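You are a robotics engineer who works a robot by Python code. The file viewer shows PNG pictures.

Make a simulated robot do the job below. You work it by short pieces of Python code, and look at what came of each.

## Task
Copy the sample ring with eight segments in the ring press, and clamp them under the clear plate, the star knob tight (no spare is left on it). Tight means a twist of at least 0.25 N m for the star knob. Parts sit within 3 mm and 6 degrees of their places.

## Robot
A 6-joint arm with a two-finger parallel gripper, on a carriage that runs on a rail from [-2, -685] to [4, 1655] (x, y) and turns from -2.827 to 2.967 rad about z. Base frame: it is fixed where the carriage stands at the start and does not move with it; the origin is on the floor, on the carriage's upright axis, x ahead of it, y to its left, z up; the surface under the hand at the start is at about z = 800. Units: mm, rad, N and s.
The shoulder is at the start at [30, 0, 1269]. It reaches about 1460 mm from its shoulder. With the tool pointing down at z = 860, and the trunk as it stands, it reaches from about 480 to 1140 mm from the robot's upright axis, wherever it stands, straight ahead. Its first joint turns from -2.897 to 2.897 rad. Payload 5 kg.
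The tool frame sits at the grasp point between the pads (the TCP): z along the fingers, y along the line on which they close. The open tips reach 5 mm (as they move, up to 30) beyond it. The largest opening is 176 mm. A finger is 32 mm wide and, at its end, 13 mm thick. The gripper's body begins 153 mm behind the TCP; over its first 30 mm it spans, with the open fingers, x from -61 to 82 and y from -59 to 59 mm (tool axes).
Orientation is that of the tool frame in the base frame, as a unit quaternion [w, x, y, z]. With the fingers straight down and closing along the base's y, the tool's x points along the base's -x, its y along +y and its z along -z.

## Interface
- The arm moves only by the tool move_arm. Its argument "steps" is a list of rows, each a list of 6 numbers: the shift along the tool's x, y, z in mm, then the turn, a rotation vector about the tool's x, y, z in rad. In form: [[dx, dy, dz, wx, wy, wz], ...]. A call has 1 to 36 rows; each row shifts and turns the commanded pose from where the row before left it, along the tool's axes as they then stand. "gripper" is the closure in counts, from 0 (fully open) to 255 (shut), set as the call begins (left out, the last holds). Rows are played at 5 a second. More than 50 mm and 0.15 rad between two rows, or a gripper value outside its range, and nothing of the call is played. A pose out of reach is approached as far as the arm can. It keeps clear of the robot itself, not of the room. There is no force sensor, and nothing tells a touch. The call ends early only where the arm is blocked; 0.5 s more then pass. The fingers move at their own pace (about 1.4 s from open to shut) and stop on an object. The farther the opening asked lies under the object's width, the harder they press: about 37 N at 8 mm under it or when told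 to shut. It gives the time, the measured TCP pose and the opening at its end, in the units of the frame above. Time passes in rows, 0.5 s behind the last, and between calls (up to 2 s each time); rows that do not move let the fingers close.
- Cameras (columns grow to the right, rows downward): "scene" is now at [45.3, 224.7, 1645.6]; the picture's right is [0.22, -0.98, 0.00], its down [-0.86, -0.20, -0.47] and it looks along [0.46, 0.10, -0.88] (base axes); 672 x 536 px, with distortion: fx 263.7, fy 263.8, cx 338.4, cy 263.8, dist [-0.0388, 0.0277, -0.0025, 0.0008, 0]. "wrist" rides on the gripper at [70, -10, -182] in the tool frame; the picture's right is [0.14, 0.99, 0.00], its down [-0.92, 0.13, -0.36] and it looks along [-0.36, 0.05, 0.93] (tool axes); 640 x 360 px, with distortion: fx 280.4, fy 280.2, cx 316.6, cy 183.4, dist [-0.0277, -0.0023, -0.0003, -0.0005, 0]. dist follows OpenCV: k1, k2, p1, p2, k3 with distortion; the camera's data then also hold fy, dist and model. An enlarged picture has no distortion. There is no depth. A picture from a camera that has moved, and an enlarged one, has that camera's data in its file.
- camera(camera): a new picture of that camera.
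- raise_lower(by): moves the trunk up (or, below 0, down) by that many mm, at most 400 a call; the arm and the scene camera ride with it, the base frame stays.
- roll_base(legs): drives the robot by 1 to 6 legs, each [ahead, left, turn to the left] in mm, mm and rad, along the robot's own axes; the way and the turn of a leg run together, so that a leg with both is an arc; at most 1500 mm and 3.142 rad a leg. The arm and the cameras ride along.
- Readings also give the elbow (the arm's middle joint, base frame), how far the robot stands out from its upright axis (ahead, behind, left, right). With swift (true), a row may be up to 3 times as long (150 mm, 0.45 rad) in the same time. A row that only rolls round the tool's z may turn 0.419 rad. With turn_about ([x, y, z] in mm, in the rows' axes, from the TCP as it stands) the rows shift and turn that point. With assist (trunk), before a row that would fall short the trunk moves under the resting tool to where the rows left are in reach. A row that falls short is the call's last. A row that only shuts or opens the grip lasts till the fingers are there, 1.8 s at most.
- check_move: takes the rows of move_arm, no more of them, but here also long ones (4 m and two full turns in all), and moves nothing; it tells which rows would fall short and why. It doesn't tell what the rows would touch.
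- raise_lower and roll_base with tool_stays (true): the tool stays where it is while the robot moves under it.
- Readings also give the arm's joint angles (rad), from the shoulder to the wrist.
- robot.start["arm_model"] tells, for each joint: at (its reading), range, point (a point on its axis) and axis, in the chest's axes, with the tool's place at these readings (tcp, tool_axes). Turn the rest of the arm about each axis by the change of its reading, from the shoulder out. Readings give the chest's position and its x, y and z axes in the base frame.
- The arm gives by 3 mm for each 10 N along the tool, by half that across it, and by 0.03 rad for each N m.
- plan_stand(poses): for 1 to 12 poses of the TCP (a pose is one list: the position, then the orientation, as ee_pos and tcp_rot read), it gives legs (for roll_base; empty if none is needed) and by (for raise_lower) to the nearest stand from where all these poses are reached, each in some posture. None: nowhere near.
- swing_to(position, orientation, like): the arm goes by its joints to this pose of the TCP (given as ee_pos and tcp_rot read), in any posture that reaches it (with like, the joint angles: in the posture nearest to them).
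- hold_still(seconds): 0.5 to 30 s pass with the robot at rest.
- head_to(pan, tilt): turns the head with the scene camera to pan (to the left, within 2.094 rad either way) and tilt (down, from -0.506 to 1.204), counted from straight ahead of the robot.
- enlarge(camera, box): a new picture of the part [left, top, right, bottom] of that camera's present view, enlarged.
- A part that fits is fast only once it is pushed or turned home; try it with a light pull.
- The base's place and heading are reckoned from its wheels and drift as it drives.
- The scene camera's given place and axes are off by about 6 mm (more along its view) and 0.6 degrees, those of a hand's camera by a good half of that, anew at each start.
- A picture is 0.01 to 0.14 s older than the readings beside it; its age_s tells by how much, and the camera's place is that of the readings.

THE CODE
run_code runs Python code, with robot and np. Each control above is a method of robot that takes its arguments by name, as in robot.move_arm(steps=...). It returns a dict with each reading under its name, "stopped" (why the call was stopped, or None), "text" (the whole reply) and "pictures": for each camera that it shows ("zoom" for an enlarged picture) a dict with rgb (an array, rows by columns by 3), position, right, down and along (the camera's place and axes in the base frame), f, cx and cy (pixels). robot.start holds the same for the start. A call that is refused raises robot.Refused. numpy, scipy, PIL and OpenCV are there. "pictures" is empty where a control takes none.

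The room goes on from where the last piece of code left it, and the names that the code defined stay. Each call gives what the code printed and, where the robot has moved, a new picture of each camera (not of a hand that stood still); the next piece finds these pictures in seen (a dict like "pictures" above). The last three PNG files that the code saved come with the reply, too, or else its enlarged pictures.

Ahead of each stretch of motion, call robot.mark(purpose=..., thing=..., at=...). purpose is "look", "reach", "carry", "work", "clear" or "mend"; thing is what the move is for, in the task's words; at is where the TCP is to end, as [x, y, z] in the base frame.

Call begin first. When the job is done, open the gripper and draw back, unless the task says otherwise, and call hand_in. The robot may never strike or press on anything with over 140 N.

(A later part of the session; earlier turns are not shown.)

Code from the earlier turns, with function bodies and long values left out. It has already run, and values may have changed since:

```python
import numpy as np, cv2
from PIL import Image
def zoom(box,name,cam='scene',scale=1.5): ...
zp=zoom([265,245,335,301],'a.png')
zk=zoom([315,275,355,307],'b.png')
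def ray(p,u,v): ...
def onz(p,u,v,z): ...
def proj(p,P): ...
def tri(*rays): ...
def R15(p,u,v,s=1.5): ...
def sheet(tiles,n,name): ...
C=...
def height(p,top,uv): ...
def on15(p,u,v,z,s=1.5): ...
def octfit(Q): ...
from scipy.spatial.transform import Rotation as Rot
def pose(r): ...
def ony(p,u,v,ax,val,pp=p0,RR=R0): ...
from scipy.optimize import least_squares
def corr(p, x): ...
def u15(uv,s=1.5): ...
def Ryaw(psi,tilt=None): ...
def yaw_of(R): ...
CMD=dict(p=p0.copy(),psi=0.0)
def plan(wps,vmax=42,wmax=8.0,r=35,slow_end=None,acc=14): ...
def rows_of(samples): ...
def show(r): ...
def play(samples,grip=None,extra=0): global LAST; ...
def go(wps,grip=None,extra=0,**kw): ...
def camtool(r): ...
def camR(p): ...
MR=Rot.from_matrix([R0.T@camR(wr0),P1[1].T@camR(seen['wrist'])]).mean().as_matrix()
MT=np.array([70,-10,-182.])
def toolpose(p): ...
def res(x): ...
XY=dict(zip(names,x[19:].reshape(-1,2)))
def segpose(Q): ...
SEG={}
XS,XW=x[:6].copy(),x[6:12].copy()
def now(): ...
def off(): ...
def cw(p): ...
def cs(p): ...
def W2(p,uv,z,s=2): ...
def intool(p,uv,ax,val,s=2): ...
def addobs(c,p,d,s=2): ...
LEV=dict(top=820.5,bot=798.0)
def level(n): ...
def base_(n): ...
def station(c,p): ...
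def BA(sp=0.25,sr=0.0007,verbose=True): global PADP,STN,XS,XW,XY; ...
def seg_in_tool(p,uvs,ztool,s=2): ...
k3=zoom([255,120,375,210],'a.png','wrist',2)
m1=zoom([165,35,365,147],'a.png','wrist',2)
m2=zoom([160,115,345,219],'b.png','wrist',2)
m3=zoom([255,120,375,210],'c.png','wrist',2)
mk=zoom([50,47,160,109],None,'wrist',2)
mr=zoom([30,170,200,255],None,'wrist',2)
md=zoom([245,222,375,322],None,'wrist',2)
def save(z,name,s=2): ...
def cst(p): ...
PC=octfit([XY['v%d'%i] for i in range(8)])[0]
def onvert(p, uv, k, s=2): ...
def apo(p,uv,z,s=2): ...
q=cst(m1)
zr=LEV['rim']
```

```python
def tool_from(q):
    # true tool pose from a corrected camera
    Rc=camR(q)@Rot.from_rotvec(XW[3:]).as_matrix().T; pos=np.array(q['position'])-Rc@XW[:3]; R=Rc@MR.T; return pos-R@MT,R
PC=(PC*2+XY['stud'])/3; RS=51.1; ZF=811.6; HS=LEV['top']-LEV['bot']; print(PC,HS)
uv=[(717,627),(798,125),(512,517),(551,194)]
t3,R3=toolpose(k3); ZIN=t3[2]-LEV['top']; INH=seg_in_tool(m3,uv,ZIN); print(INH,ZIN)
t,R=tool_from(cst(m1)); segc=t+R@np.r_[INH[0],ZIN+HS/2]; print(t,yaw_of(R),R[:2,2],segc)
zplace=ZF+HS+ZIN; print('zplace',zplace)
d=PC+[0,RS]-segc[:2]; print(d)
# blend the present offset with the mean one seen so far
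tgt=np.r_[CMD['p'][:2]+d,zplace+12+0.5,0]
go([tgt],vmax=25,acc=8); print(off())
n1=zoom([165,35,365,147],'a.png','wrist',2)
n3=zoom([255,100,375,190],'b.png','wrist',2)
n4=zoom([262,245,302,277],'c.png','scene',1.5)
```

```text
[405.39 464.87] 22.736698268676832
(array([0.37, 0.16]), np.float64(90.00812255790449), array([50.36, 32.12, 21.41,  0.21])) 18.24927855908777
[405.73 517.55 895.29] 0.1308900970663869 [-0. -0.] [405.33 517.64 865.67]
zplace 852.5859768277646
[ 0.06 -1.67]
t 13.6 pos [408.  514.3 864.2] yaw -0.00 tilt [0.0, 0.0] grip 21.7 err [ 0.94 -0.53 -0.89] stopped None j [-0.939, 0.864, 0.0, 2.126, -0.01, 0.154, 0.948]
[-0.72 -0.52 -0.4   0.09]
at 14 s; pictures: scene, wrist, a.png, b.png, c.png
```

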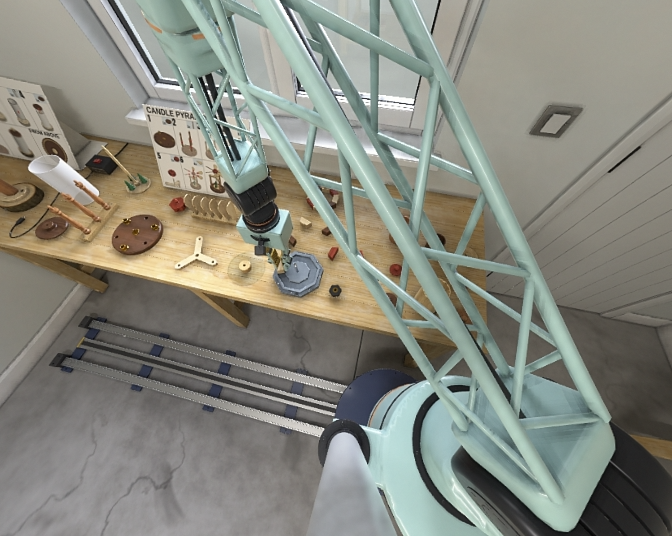

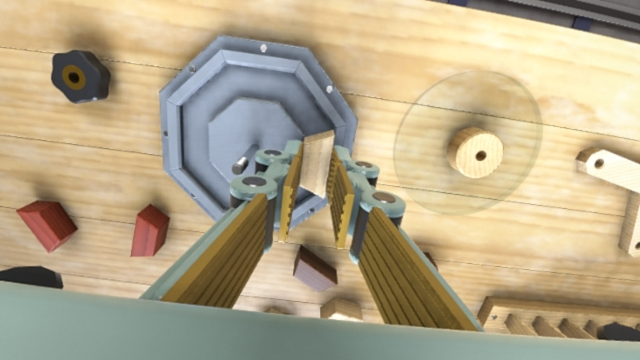

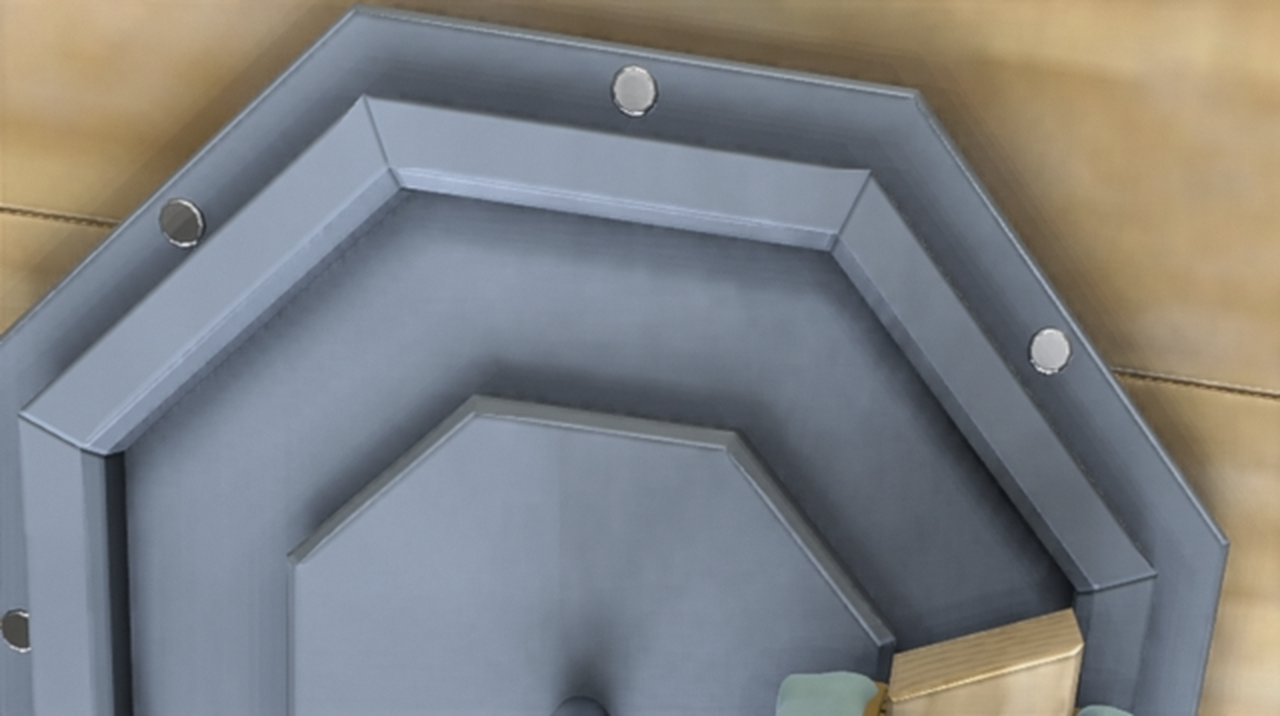

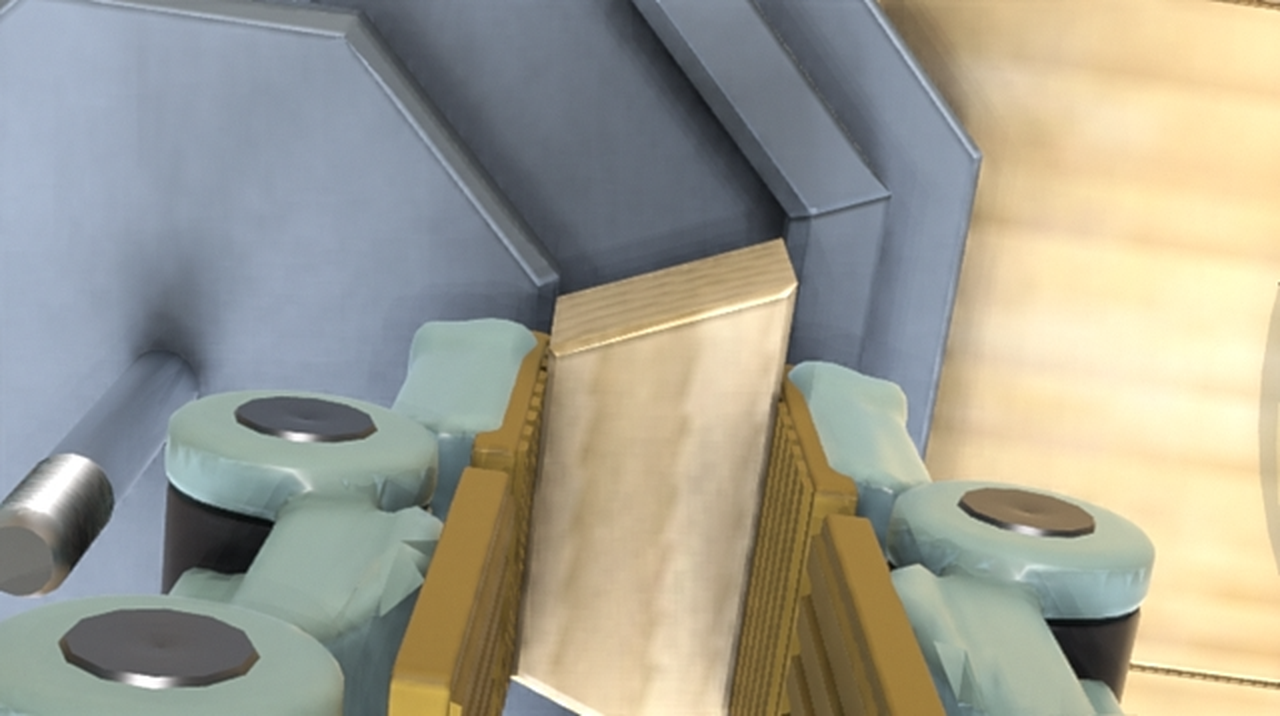

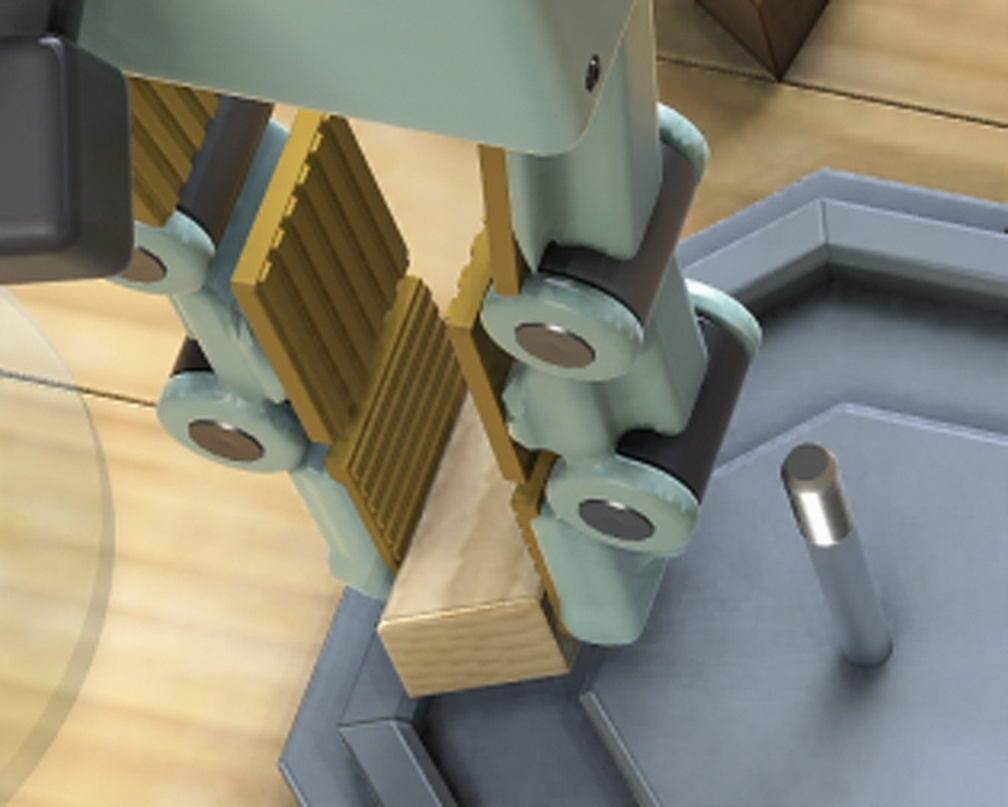

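```python
def pm(n):
    k=int(n[1])
    if n[0]=='v': a=np.radians(22.5+45*k); return np.r_[PC+72.11/np.cos(np.pi/8)*np.array([np.cos(a),np.sin(a)]),LEV['rim']]
    if n[0]=='s': a=np.radians(45*k); return np.r_[PC+77.1*np.array([np.cos(a),np.sin(a)]),LEV['scr']]
def locate(items,s=2,verbose=True):
    """items: [(picture,{name:uv})]; returns world correction of the camera -> corrected function"""
    def adj(p,x):
        q=cw(p); t,_=toolpose(p); Rz=Rot.from_rotvec(x[3:]).as_matrix()
        q['position']=t+Rz@(q['position']-t)+x[:3]
        for k in('right','down','along'): q[k]=Rz@q[k]
        return q
    def res(x):
        r=[]
        for p,d in items:
            q=adj(p,x)
            for n,uv in d.items(): r+=list((proj(q,pm(n) if n!='stud' else np.r_[PC,LEV['stud']])[0]-u15(uv,s))/0.6)
        return np.r_[r,x[:3]/[1,1,0.6],x[3:]/[0.0008,0.0008,0.002]]
    sol=least_squares(res,np.zeros(6),x_scale='jac'); q=adj(items[0][0],sol.x); t,R=tool_from(q)
    if verbose: print('corr',sol.x[:3],np.degrees(sol.x[3:]),'rms px',(0.6*np.sqrt(np.mean(sol.fun[:-6]**2))).round(2),'tool',t,'yaw %.2f'%yaw_of(R),'minus cmd',t-CMD['p'])
    return t,R,(lambda p:adj(p,sol.x))
t,R,f=locate([(n1,dict(v4=(363,94),v3=(871,169),v2=(1158,574),v5=(17,413),s4=(635,90),s5=(182,223),s3=(1050,350)))])
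segc=t+R@np.r_[INH[0],ZIN+HS/2]; print(segc,PC+[0,RS]-segc[:2],'bottom',segc[2]-HS/2)
```

```text
corr [ 0.2   1.24 -0.11] [-0.   -0.    0.04] rms px 0.51 tool [406.54 515.55 864.58] yaw 0.13 minus cmd [-0.52  0.72 -0.51]
[406.14 515.66 834.96] [-0.75  0.31] bottom 823.5910043312995
at 14 s; pictures: none, as the robot has not moved
```

```python
go([np.r_[CMD['p'][:2]+[-0.6,0.3],zplace+0.3,0]],vmax=6,acc=4); print(off())
n1=zoom([165,35,365,147],'a.png','wrist',2)
n3=zoom([255,120,375,210],'b.png','wrist',2)
n4=zoom([262,245,302,277],'c.png','scene',1.5)
```

```text
t 14.5 pos [405.7 514.3 853.4] yaw -0.00 tilt [0.0, -0.002] grip 21.7 err [-0.76 -0.83  0.51] stopped None j [-0.941, 0.883, 0.0, 2.124, -0.007, 0.138, 0.946]
[-1.72 -0.26 -1.17  0.08]
at 14 s; pictures: scene, wrist, a.png, b.png, c.png
```

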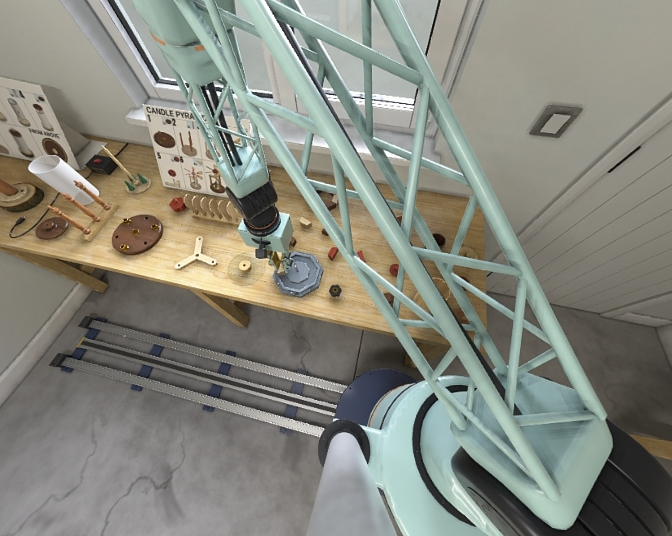

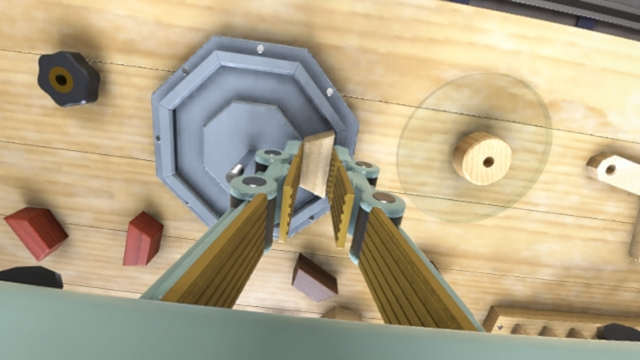

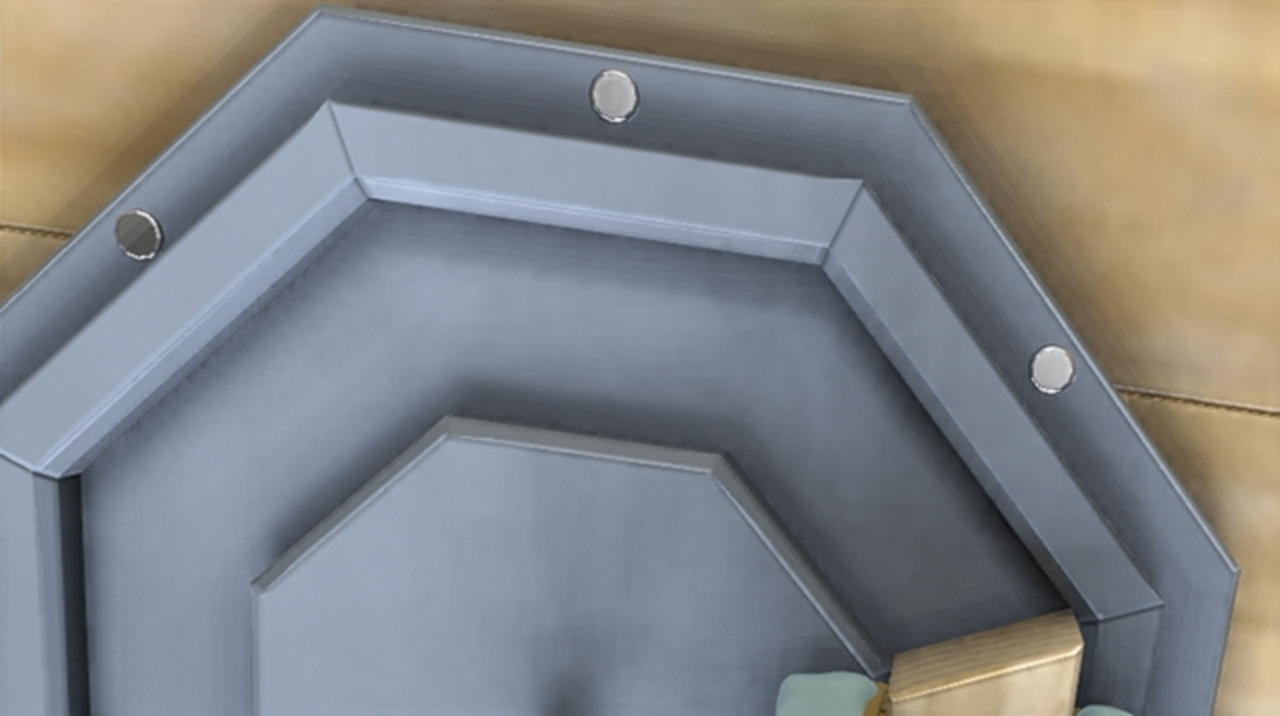

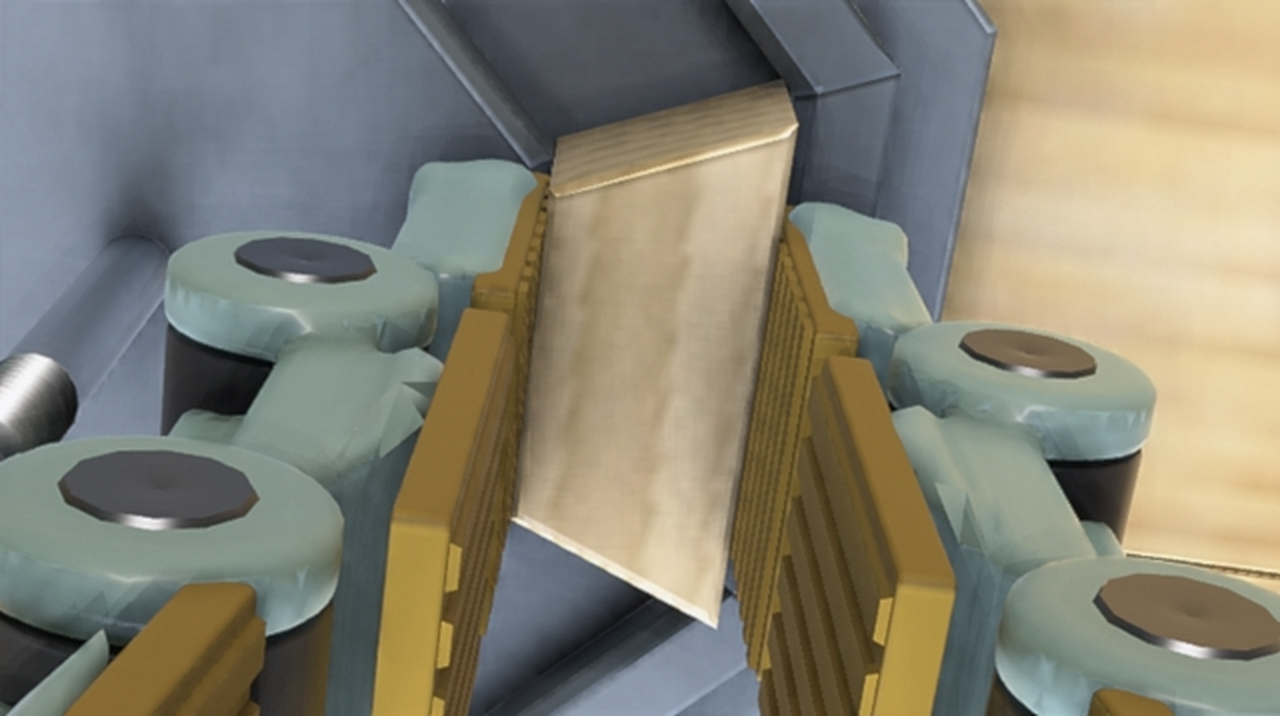

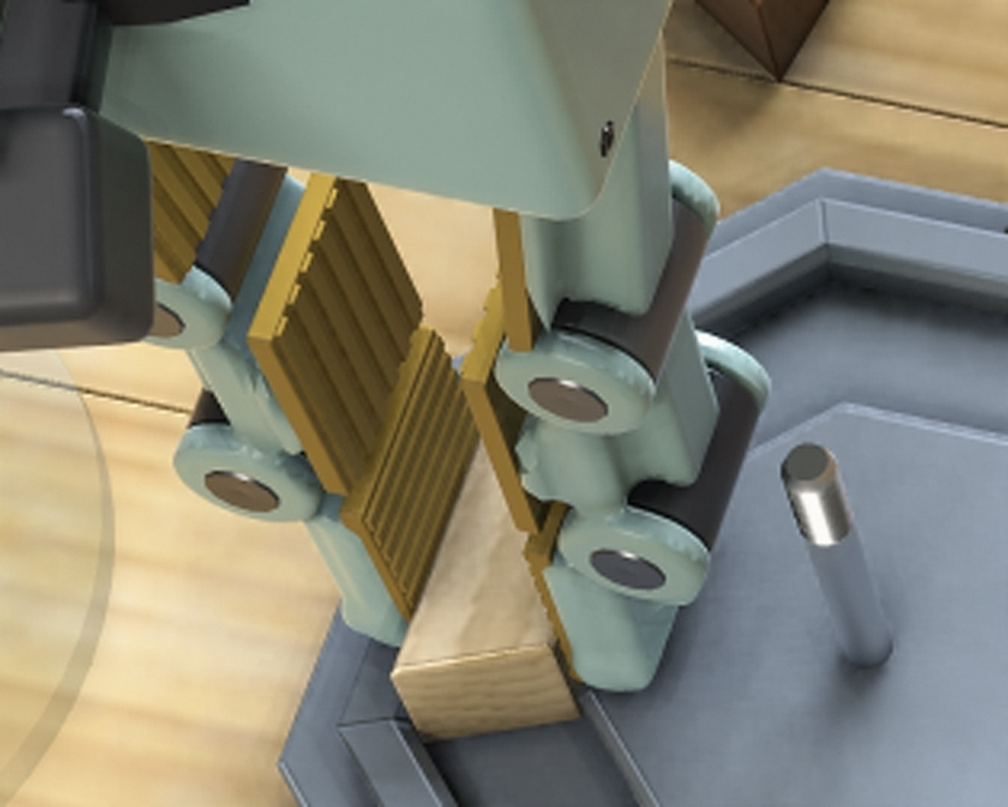

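```python
t,R,f=locate([(n1,dict(v4=(328,99),v3=(863,179),v2=(1166,604),s4=(615,95),s5=(139,233),s3=(1052,368)))])
segc=t+R@np.r_[INH[0],ZIN+HS/2]; print(segc,PC+[0,RS]-segc[:2],'bottom',segc[2]-HS/2)
if np.abs(PC+[0,RS]-segc[:2]).max()<0.9:
    robot.mark(purpose='clear',thing='light segment',at=[406,515,900])
    play([],grip=214,extra=1)
    n3=zoom([255,120,375,210],'b.png','wrist',2)
    n4=zoom([262,245,302,277],'c.png','scene',1.5)
```

```text
corr [0.24 0.76 0.62] [-0.02 -0.    0.11] rms px 0.64 tool [404.98 515.63 852.34] yaw 0.19 minus cmd [-1.48  0.5  -0.54]
[404.55 515.74 822.73] [0.84 0.23] bottom 811.3566989123758
t 15.2 pos [406.1 514.8 850.4] yaw 0.11 tilt [-0.002, -0.0] grip 27.5 err [-0.36 -0.33 -2.49] stopped None j [-0.939, 0.885, 0.0, 2.124, -0.003, 0.136, 0.941]
at 15 s; pictures: scene, wrist, b.png, c.png
```

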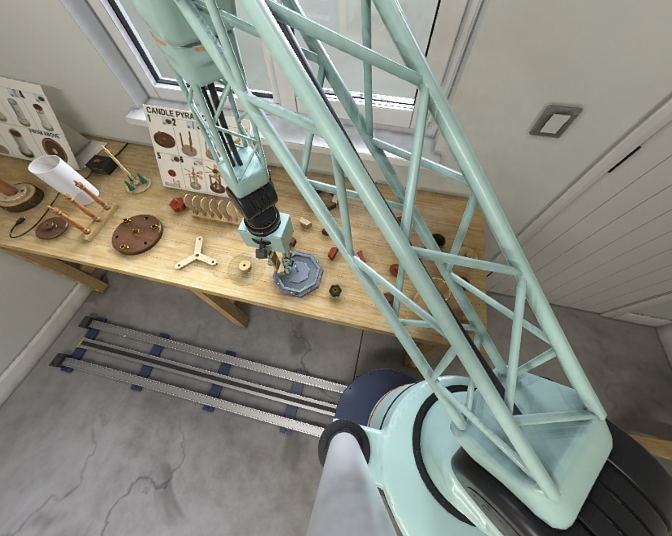

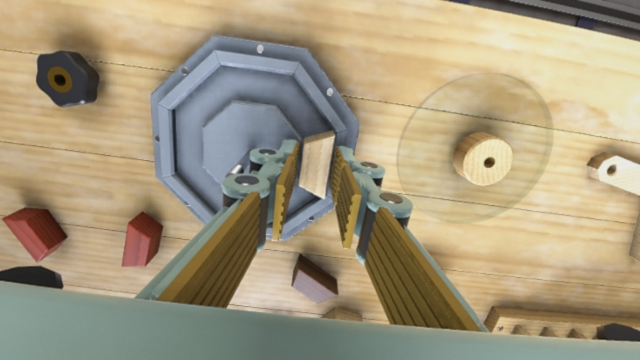

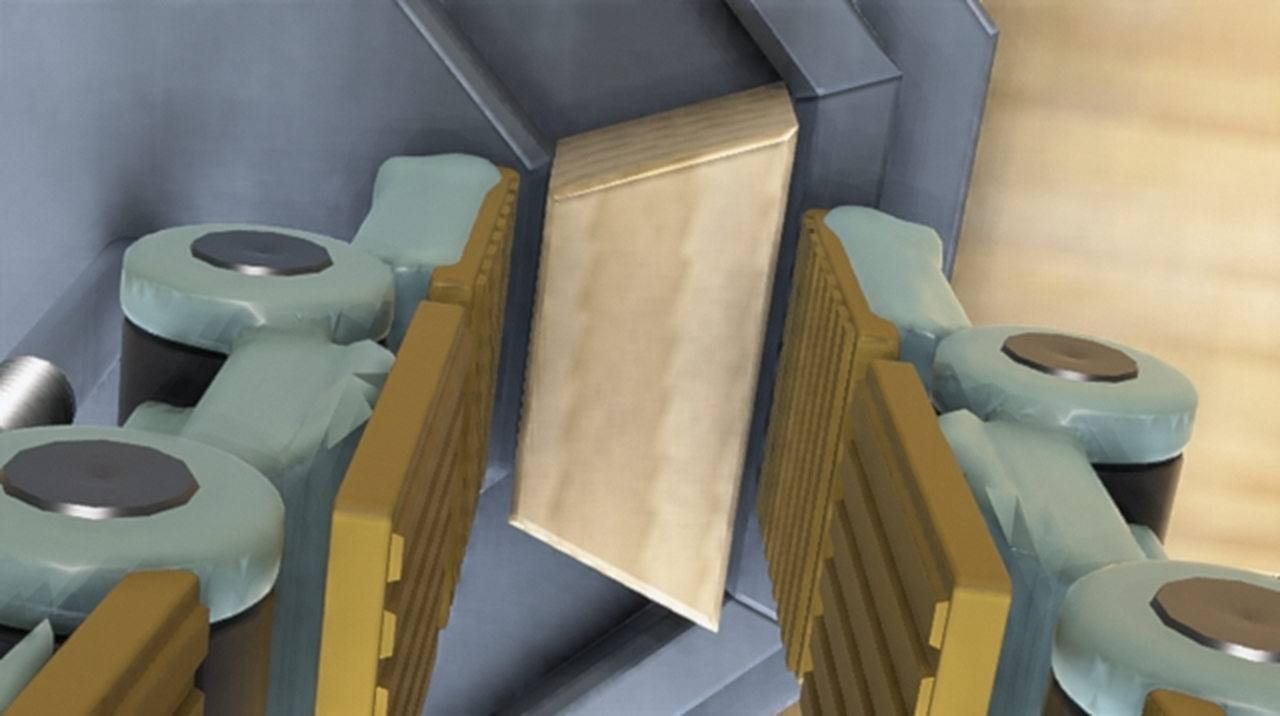

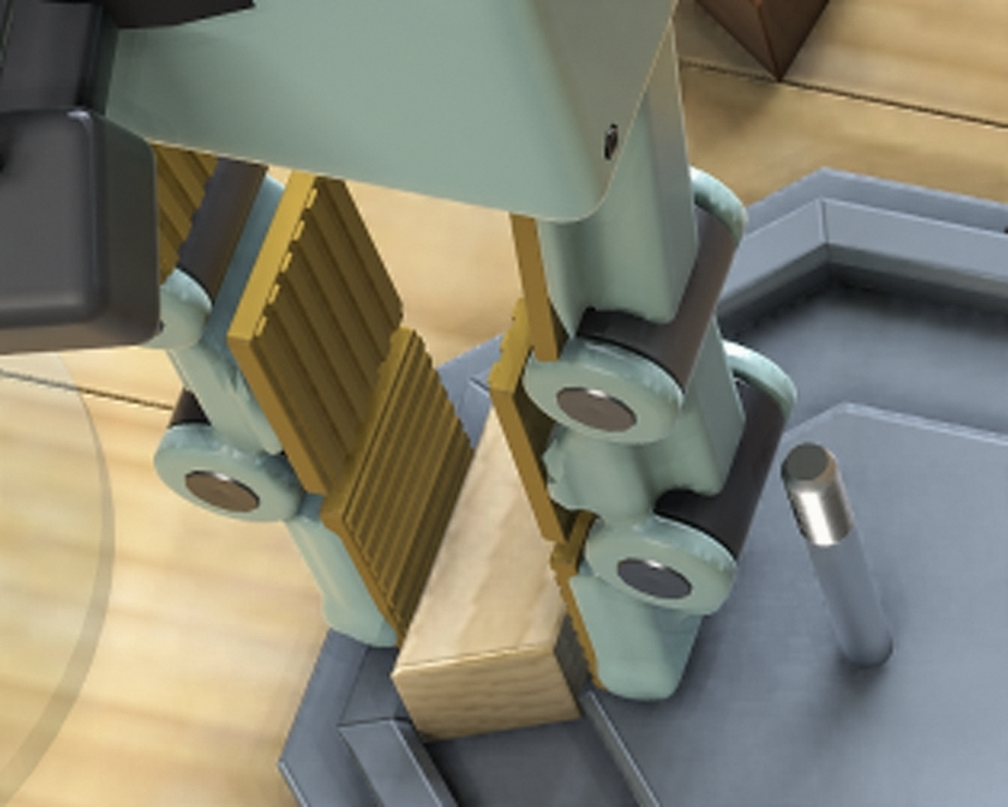

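```python
for k in C:
    if k!='L4': SEG[k]=segpose([XY[k+n] for n in('o1','o2','i1','i2')])
print({k:(SEG[k][0].round(1).tolist(),round(SEG[k][1],1)) for k in SEG})
def unit(a): return np.array([np.cos(np.radians(a)),np.sin(np.radians(a))])
ZG=LEV['top']+18.6
def run(s_,grip=None,**mk):
    c=robot.check_move(steps=rows_of(s_))['text']
    if not c.startswith('every'): print('NOT RUN',c); return None
    if mk: robot.mark(**mk)
    return play(s_,grip)
def to_seg(name,psi,thing,via=None,zsafe=930,zh=872):
    c,phi=SEG[name][:2]; p=CMD['p']; ps=CMD['psi']; g=c+0.5*unit(phi+90)
    wps=[(p[0],p[1],zsafe,ps)]+(via or [])+[(g[0],g[1],zsafe,psi),(g[0],g[1],zh,psi)]
    s_=plan(wps,r=[25]+[50]*len(via or [])+[35],wmax=8.4)
    return run(s_,purpose='reach',thing=thing,at=[float(g[0]),float(g[1]),float(ZG)])
to_seg('R1',SEG['R1'][1]+270,'red segment')
hv=zoom([255,100,375,190],'a.png','wrist',2)
```

```text
{'R3': ([717.7, 693.5], np.float64(-78.5)), 'L1': ([638.2, 690.5], np.float64(-50.2)), 'L2': ([587.0, 573.4], np.float64(-15.1)), 'L3': ([614.1, 501.0], np.float64(-21.6)), 'D1': ([512.3, 635.0], np.float64(6.8)), 'D2': ([530.3, 529.5], np.float64(147.2)), 'D3': ([602.4, 403.8], np.float64(49.4)), 'L4': ([644.3, 270.5], np.float64(88.6)), 'R1': ([508.8, 365.7], np.float64(-103.1)), 'R2': ([512.5, 265.7], np.float64(-63.6)), 'M4': ([709.4, 273.5], np.float64(90.7))}
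t 20.7 pos [511.  365.  872.4] yaw 167.03 tilt [0.0007, 0.006] grip 27.5 err [ 1.71 -0.63  0.4 ] stopped None j [-0.648, 0.84, 0.0, 2.208, 0.04, 0.094, -2.307]
at 21 s; pictures: scene, wrist, a.png
```

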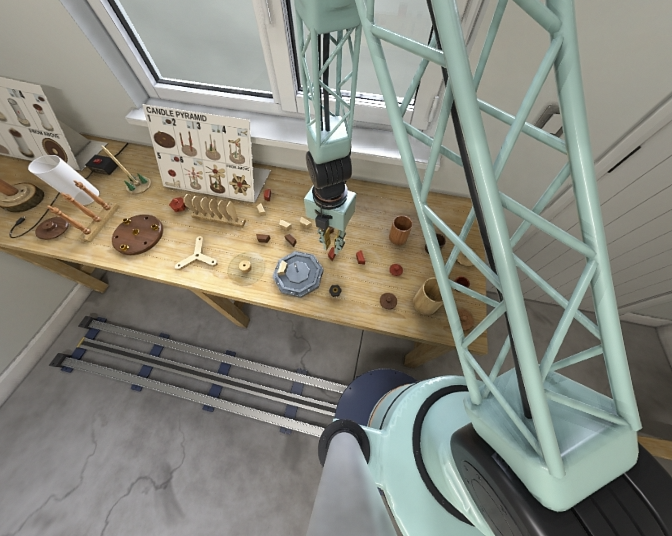

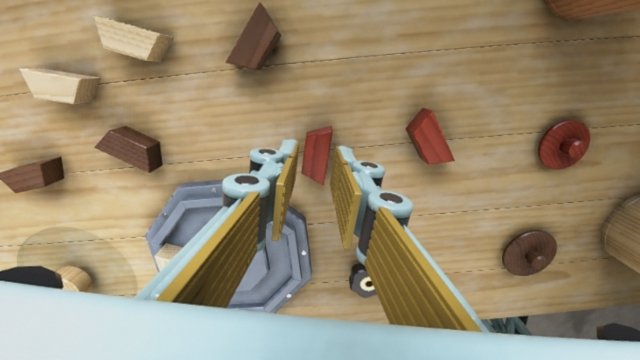

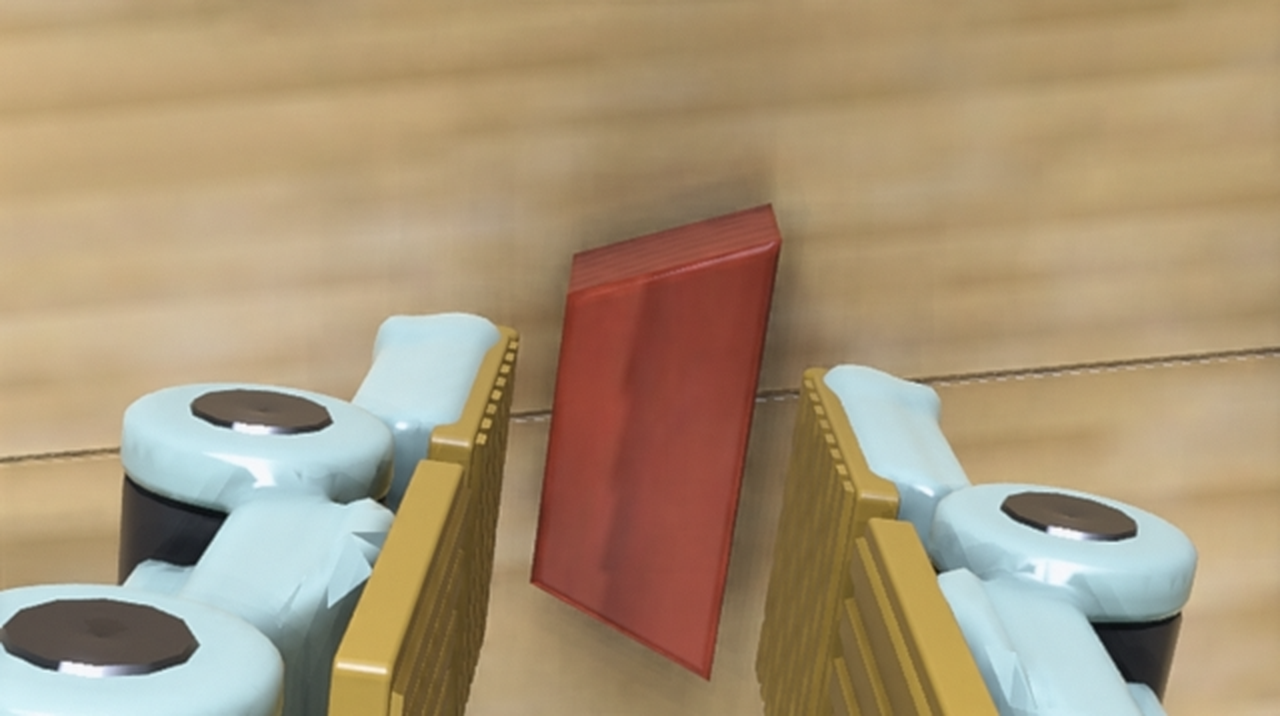

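```python
q1=zoom([0,0,330,190],'a.png','wrist',2)
q2=zoom([135,170,395,316],'b.png','wrist',2)
Q=[W2(hv,uv,LEV['top']) for uv in [(782,239),(711,682),(567,295),(530,582)]]; print(segpose(Q),SEG['R1']); t,R=toolpose(hv); print(t,yaw_of(R),np.round(R[:2,2],4).tolist())
```

```text
(array([508.61, 364.42]), np.float64(-103.20658041117632), array([50.66, 32.56, 21.72,  0.02])) (array([508.81, 365.74]), np.float64(-103.05677812395875), array([50.19, 32.37, 21.4 ,  0.08]))
[510.25 364.77 872.13] 167.0176633987573 [0.0011, 0.0021]
at 21 s; pictures: a.png, b.png
```

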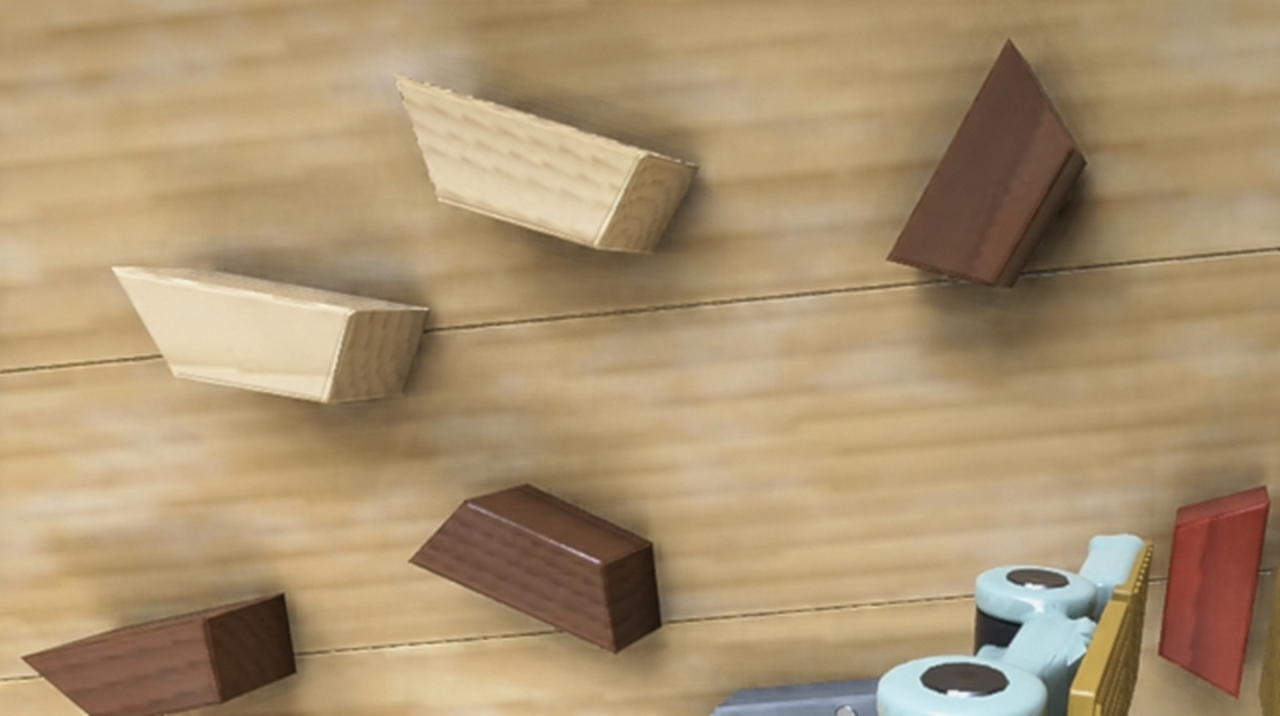

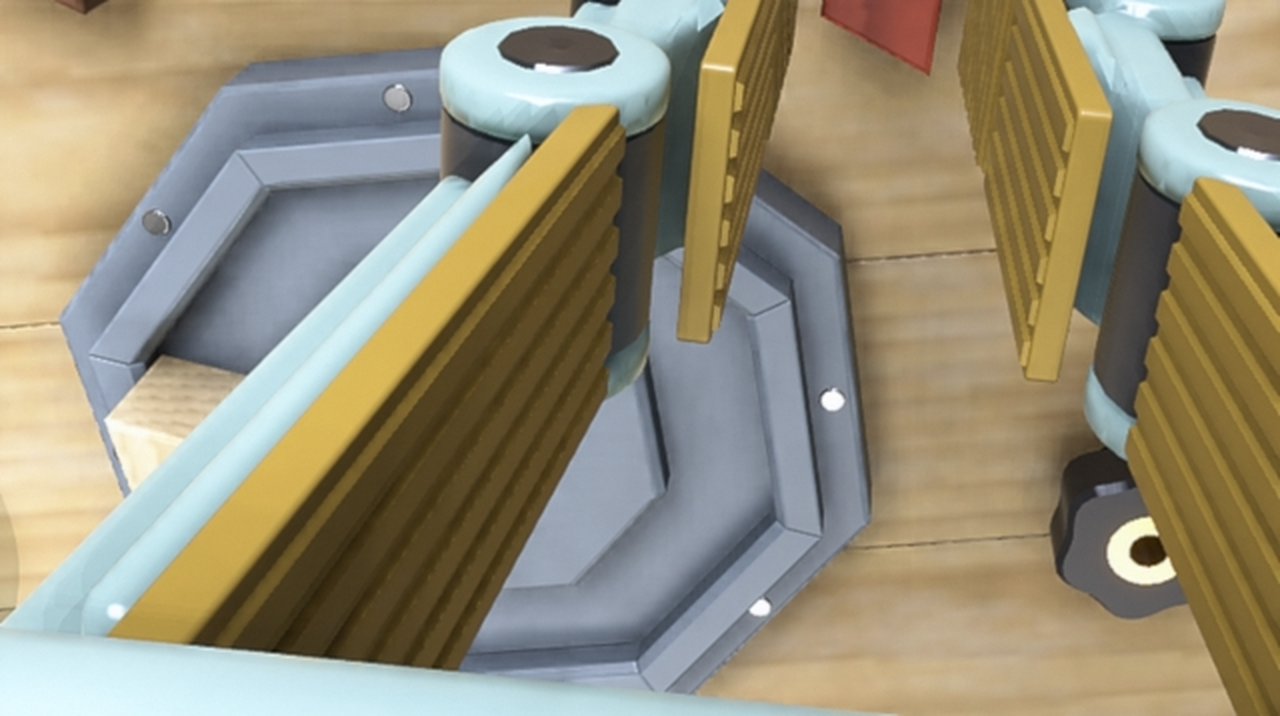

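```python
addobs('w',q2,{'s0@scr':(398,97),'s1@scr':(157,221),'s6@scr':(833,399),'s5@scr':(760,606),'v0@rim':(237,152),'v1@rim':(89,356),'v6@rim':(789,299),'v5@rim':(821,535),'knob@knob':(1147,550)})
addobs('w',m2,{'s1@scr':(1037,567)}); addobs('s',zp,{'s0@scr':(566,125)},1.5)
addobs('w',q1,dict(L3o1=(395,73),L3o2=(642,152),L3i1=(438,199),L3i2=(595,248),L2o1=(110,266),L2o2=(351,311),L2i1=(175,376),L2i2=(328,403),D3o1=(886,259),D3o2=(1009,38),D3i1=(998,286),D3i2=(1076,147),D2o1=(409,561),D2o2=(615,653),D2i1=(468,502),D2i2=(604,564),D1o1=(21,657),D1o2=(205,619),D1i2=(221,703)))
addobs('w',hv,dict(R1o1=(782,239),R1o2=(711,682),R1i1=(567,295),R1i2=(530,582)))
addobs('w',n1,{'v4@rim':(328,99),'v3@rim':(863,179),'v2@rim':(1166,604),'s4@scr':(615,95),'s5@scr':(139,233),'s3@scr':(1052,368)})
BA(sp=0.6,sr=0.001)
print('rim',octfit([XY['v%d'%i] for i in range(8)]),'stud',XY['stud'],'knob',XY['knob'],np.mean([XY['s%d'%i] for i in range(8)],0))
for k in C:
    if k!='L4': SEG[k]=segpose([XY[k+n] for n in('o1','o2','i1','i2')])
print({k:(SEG[k][0].round(1).tolist(),round(SEG[k][1],1)) for k in SEG})
t,R=tool_from(cst(hv)); print(t,yaw_of(R),np.round(R[:2,2],4).tolist(),t-CMD['p'])
```

```text
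rms 0.62 XS [-4.19  2.3  15.91] [-0.04 -0.6  -0.1 ] XW [0.44 5.22 1.57] [-0.02  0.24  0.23] sd [0.23 0.38 1.07] [0.06 0.05 0.06] pads [15.48  4.9  41.82 29.94  0.57]
{'bot': (np.float64(797.95), np.float64(1.18)), 'knob': (np.float64(821.53), np.float64(1.2)), 'rim': (np.float64(818.93), np.float64(1.19)), 'scr': (np.float64(811.32), np.float64(1.2)), 'stud': (np.float64(877.61), np.float64(1.42)), 'top': (np.float64(820.65), np.float64(1.16))}
  stn [ 614.8  -33.1 1325.5] [ 0.19 -0.1  -0.6 ] [ 0.05 -0.01  0.04]
  stn [ 573.2  262.4 1096.2] [ 0.94 -0.03 -0.14] [-0.    0.04  0.04]
  stn [ 571.3  260.9 1021.3] [-0.38 -0.23 -0.11] [0.01 0.02 0.02]
  stn [ 640.7  262.1 1020.1] [-0.61  0.6   0.59] [-0.02 -0.02 -0.  ]
  stn [ 336.2  508.3 1077.4] [-0.85 -0.57  0.01] [ 0.01 -0.08 -0.01]
  stn [ 580.5  358.4 1054.2] [-0.7  -0.13  0.33] [-0.05  0.01 -0.08]
  stn [ 335.2  505.  1033.9] [-0.02  0.38 -0.2 ] [-0.01 -0.   -0.01]
worst [('s', 'D3i1', np.float64(3.1)), ('s', 'M4o2', np.float64(2.6)), ('w', 'D3i1', np.float64(2.2)), ('s', 'R2o2', np.float64(2.1)), ('s', 'D3o1', np.float64(2.1))]
rim (array([405.46, 464.18]), np.float64(71.97174603387559), np.float64(0.05059884415065837), np.float64(0.07568285703661815)) stud [405.02 464.08] knob [367.85 322.05] [405.48 464.28]
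{'R3': ([717.4, 693.2], np.float64(-78.3)), 'L1': ([637.8, 690.0], np.float64(-50.1)), 'L2': ([586.7, 572.9], np.float64(-15.1)), 'L3': ([613.9, 500.6], np.float64(-21.5)), 'D1': ([511.9, 634.3], np.float64(6.8)), 'D2': ([530.0, 528.8], np.float64(147.3)), 'D3': ([602.3, 403.3], np.float64(49.5)), 'L4': ([644.3, 270.5], np.float64(88.6)), 'R1': ([508.7, 365.2], np.float64(-103.0)), 'R2': ([512.5, 265.3], np.float64(-63.5)), 'M4': ([709.4, 273.5], np.float64(90.7))}
[510.16 365.45 871.83] 167.0941286252409 [0.0003, 0.0025] [ 0.86 -0.18 -0.17]
at 21 s; pictures: none, as the robot has not moved
```

```python
PC=np.array([405.42,464.2]); HS=LEV['top']-LEV['bot']; ZG=LEV['top']+18.6
def pm(n):
    k=int(n[1])
    if n[0]=='v': a=22.5+45*k+0.05; return np.r_[PC+71.98/np.cos(np.pi/8)*unit(a),LEV['rim']]
    if n[0]=='s': return np.r_[PC+77.0*unit(45*k+0.05),LEV['scr']]
def descend(p,uvs,bias=0.5,grip=203):
    c,phi,dims=segpose([W2(p,uv,LEV['top']) for uv in uvs]); t,R=toolpose(p); y=yaw_of(R)
    dpsi=(phi-90-y+90)%180-90; g=c+bias*unit(phi+90); print('seg',c,phi,dims,'move',g-t[:2],dpsi)
    tgt=np.r_[CMD['p'][:2]+g-t[:2],ZG+0.5,CMD['psi']+dpsi]
    go([tgt+[0,0,16,0],tgt],grip=grip,vmax=20,acc=6,r=10)
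descend(hv,[(782,239),(711,682),(567,295),(530,582)])
gp=zoom([255,120,375,210],'a.png','wrist',2)
```

```text
seg [508.63 364.5 ] -103.12776290813576 [50.62 32.53 21.69  0.03] move [-1.14 -0.39] -0.14542630689305724
t 22.0 pos [508.2 363.6 839.2] yaw 166.90 tilt [0.0005, 0.004] grip 35.5 err [ 0.04 -1.64 -0.55] stopped None j [-0.649, 0.894, 0.0, 2.203, 0.077, 0.045, -2.342]
at 22 s; pictures: scene, wrist, a.png
```

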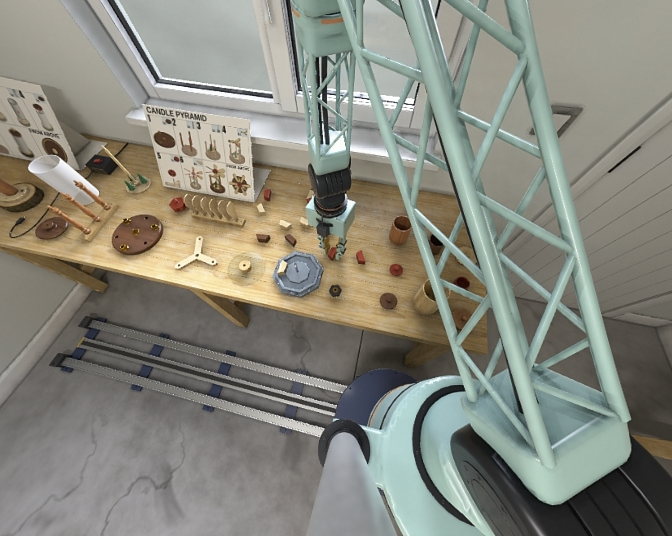

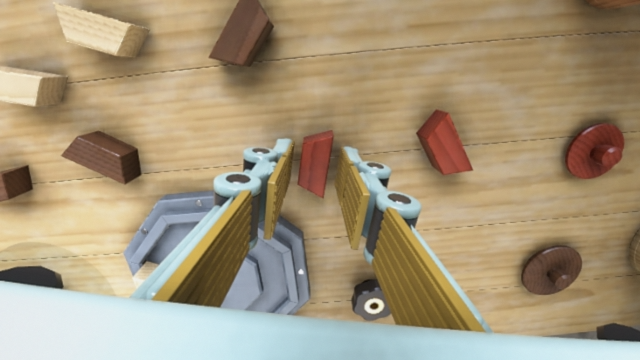

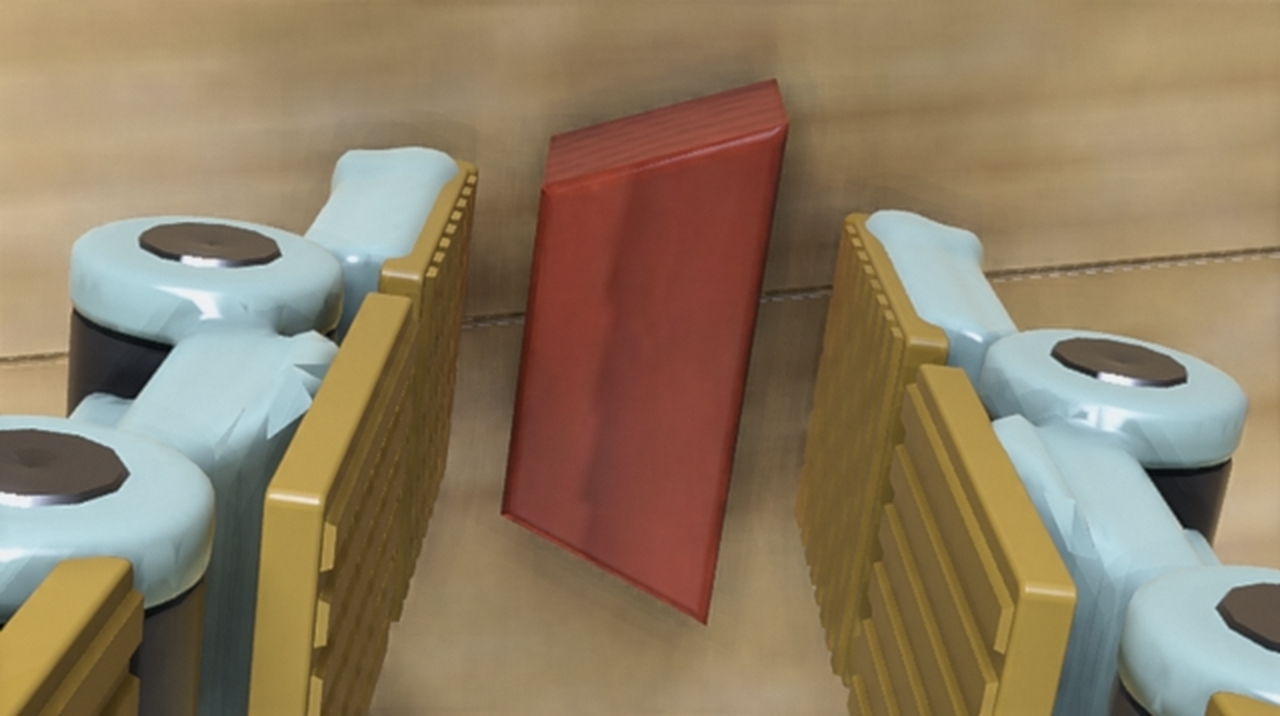

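```python
def inhand(p,uvs,z=None):
    t,R=toolpose(p); z=t[2]-LEV['top'] if z is None else z
    r=seg_in_tool(p,uvs,z); print('in tool',r,'z',round(z,2)); return r,z
inhand(gp,[(789,124),(707,626),(542,191),(500,513)])
play([],grip=231,extra=1)
gq=zoom([255,120,375,210],'a.png','wrist',2)
```

```text
in tool (array([ 0.38, -0.88]), np.float64(90.25087532230785), array([50.44, 32.07, 21.54, -0.09])) z 18.37
t 22.9 pos [508.1 363.5 839.6] yaw 166.90 tilt [0.0007, 0.006] grip 21.8 err [-0.06 -1.74 -0.15] stopped None j [-0.649, 0.894, 0.0, 2.204, 0.079, 0.044, -2.344]
at 23 s; pictures: scene, wrist, a.png
```

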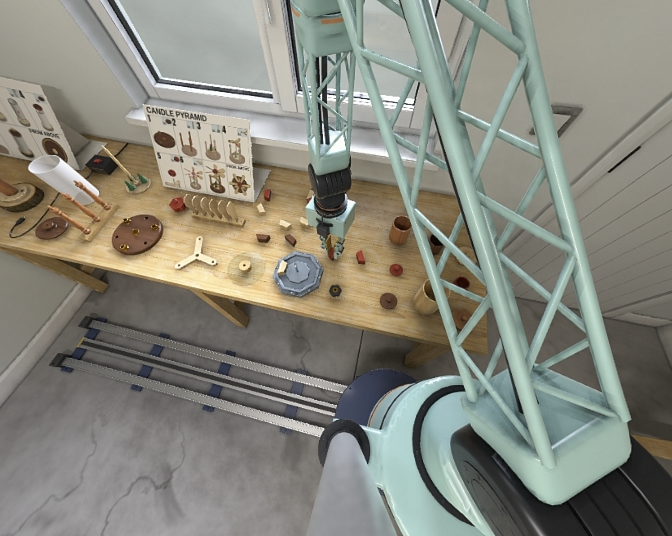

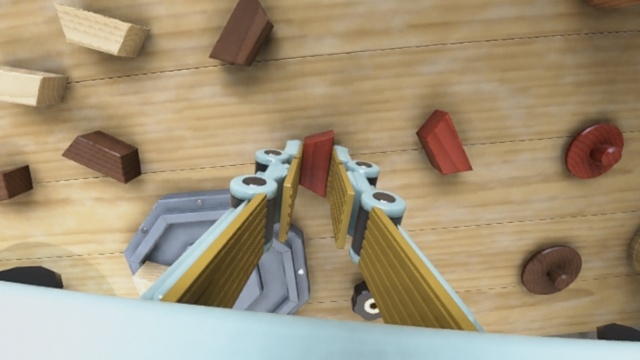

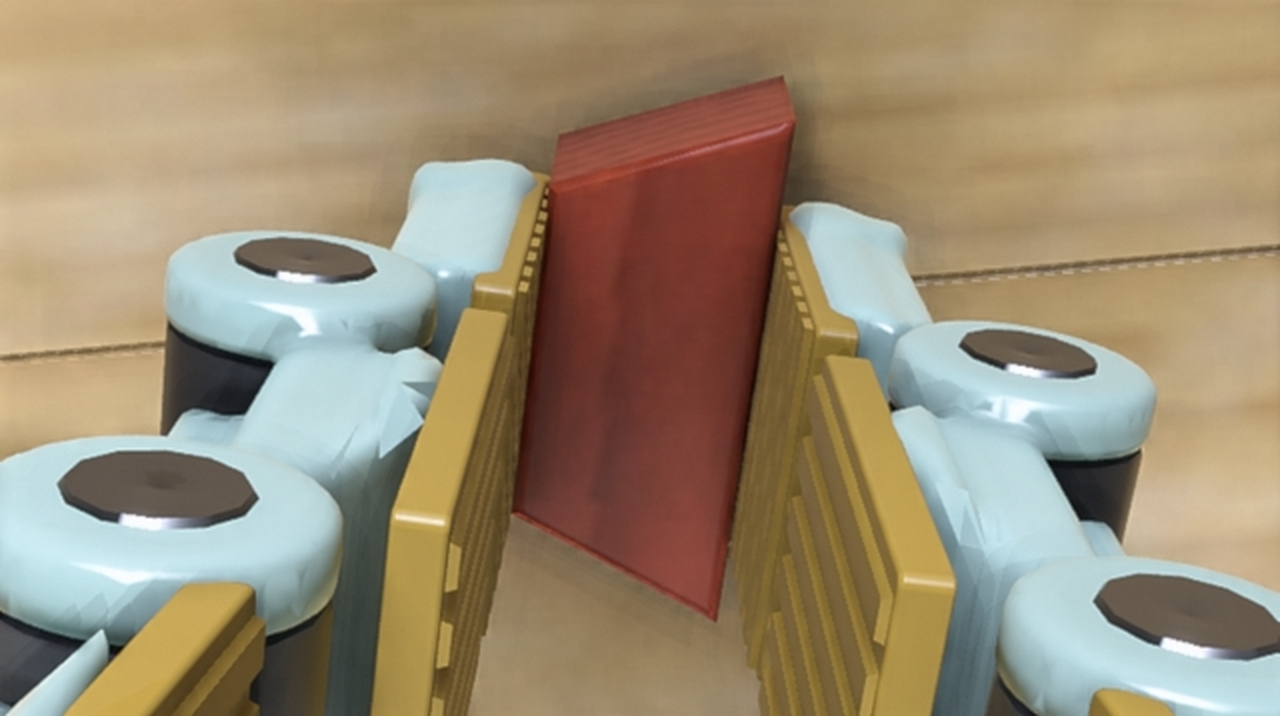

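```python
INH,ZIN=inhand(gq,[(796,120),(717,621),(550,192),(512,513)])
AOFF=np.array([-0.9,0.2,-0.4])   # true minus commanded, at the press
ZF=811.3
def slot_tcp(theta,psi,dt=0,dr=0):
    c=PC+(RS+dr)*unit(theta)+dt*unit(theta+90)
    return c-(Ryaw(psi)@np.r_[INH[0],0])[:2]
def to_slot(theta,psi,thing,dt=3,dr=1.0,zsafe=942,via=None,up=12):
    p=CMD['p']; ps=CMD['psi']; g=slot_tcp(theta,psi,dt,dr)-AOFF[:2]; zp_=ZF+HS+ZIN; g0=slot_tcp(theta,psi)
    wps=[(p[0],p[1],zsafe-25,ps)]+(via or [])+[(g[0],g[1],zsafe,psi),(g[0],g[1],zp_+up-AOFF[2],psi)]
    s_=plan(wps,r=[35]+[50]*len(via or [])+[30],wmax=8.4,slow_end=(14,9))
    return run(s_,purpose='carry',thing=thing,at=[float(g0[0]),float(g0[1]),float(zp_)])
to_slot(135,45,'red segment',via=[(440,432,945,105)])
def pview(name='a.png',box=[150,25,390,160]): return zoom(box,name,'wrist',2)
n1=pview(); n3=zoom([255,140,375,230],'b.png','wrist',2)
```

```text
in tool (array([ 0.58, -0.03]), np.float64(89.76706136846462), array([50.3 , 31.98, 21.38, -0.38])) z 18.73
t 27.5 pos [367.8 498.5 865.5] yaw 44.92 tilt [-0.0018, -0.0008] grip 21.8 err [ 0.05 -0.65  0.37] stopped None j [-0.976, 0.852, 0.0, 2.204, -0.005, 0.087, 0.195]
at 27 s; pictures: scene, wrist, a.png, b.png
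```

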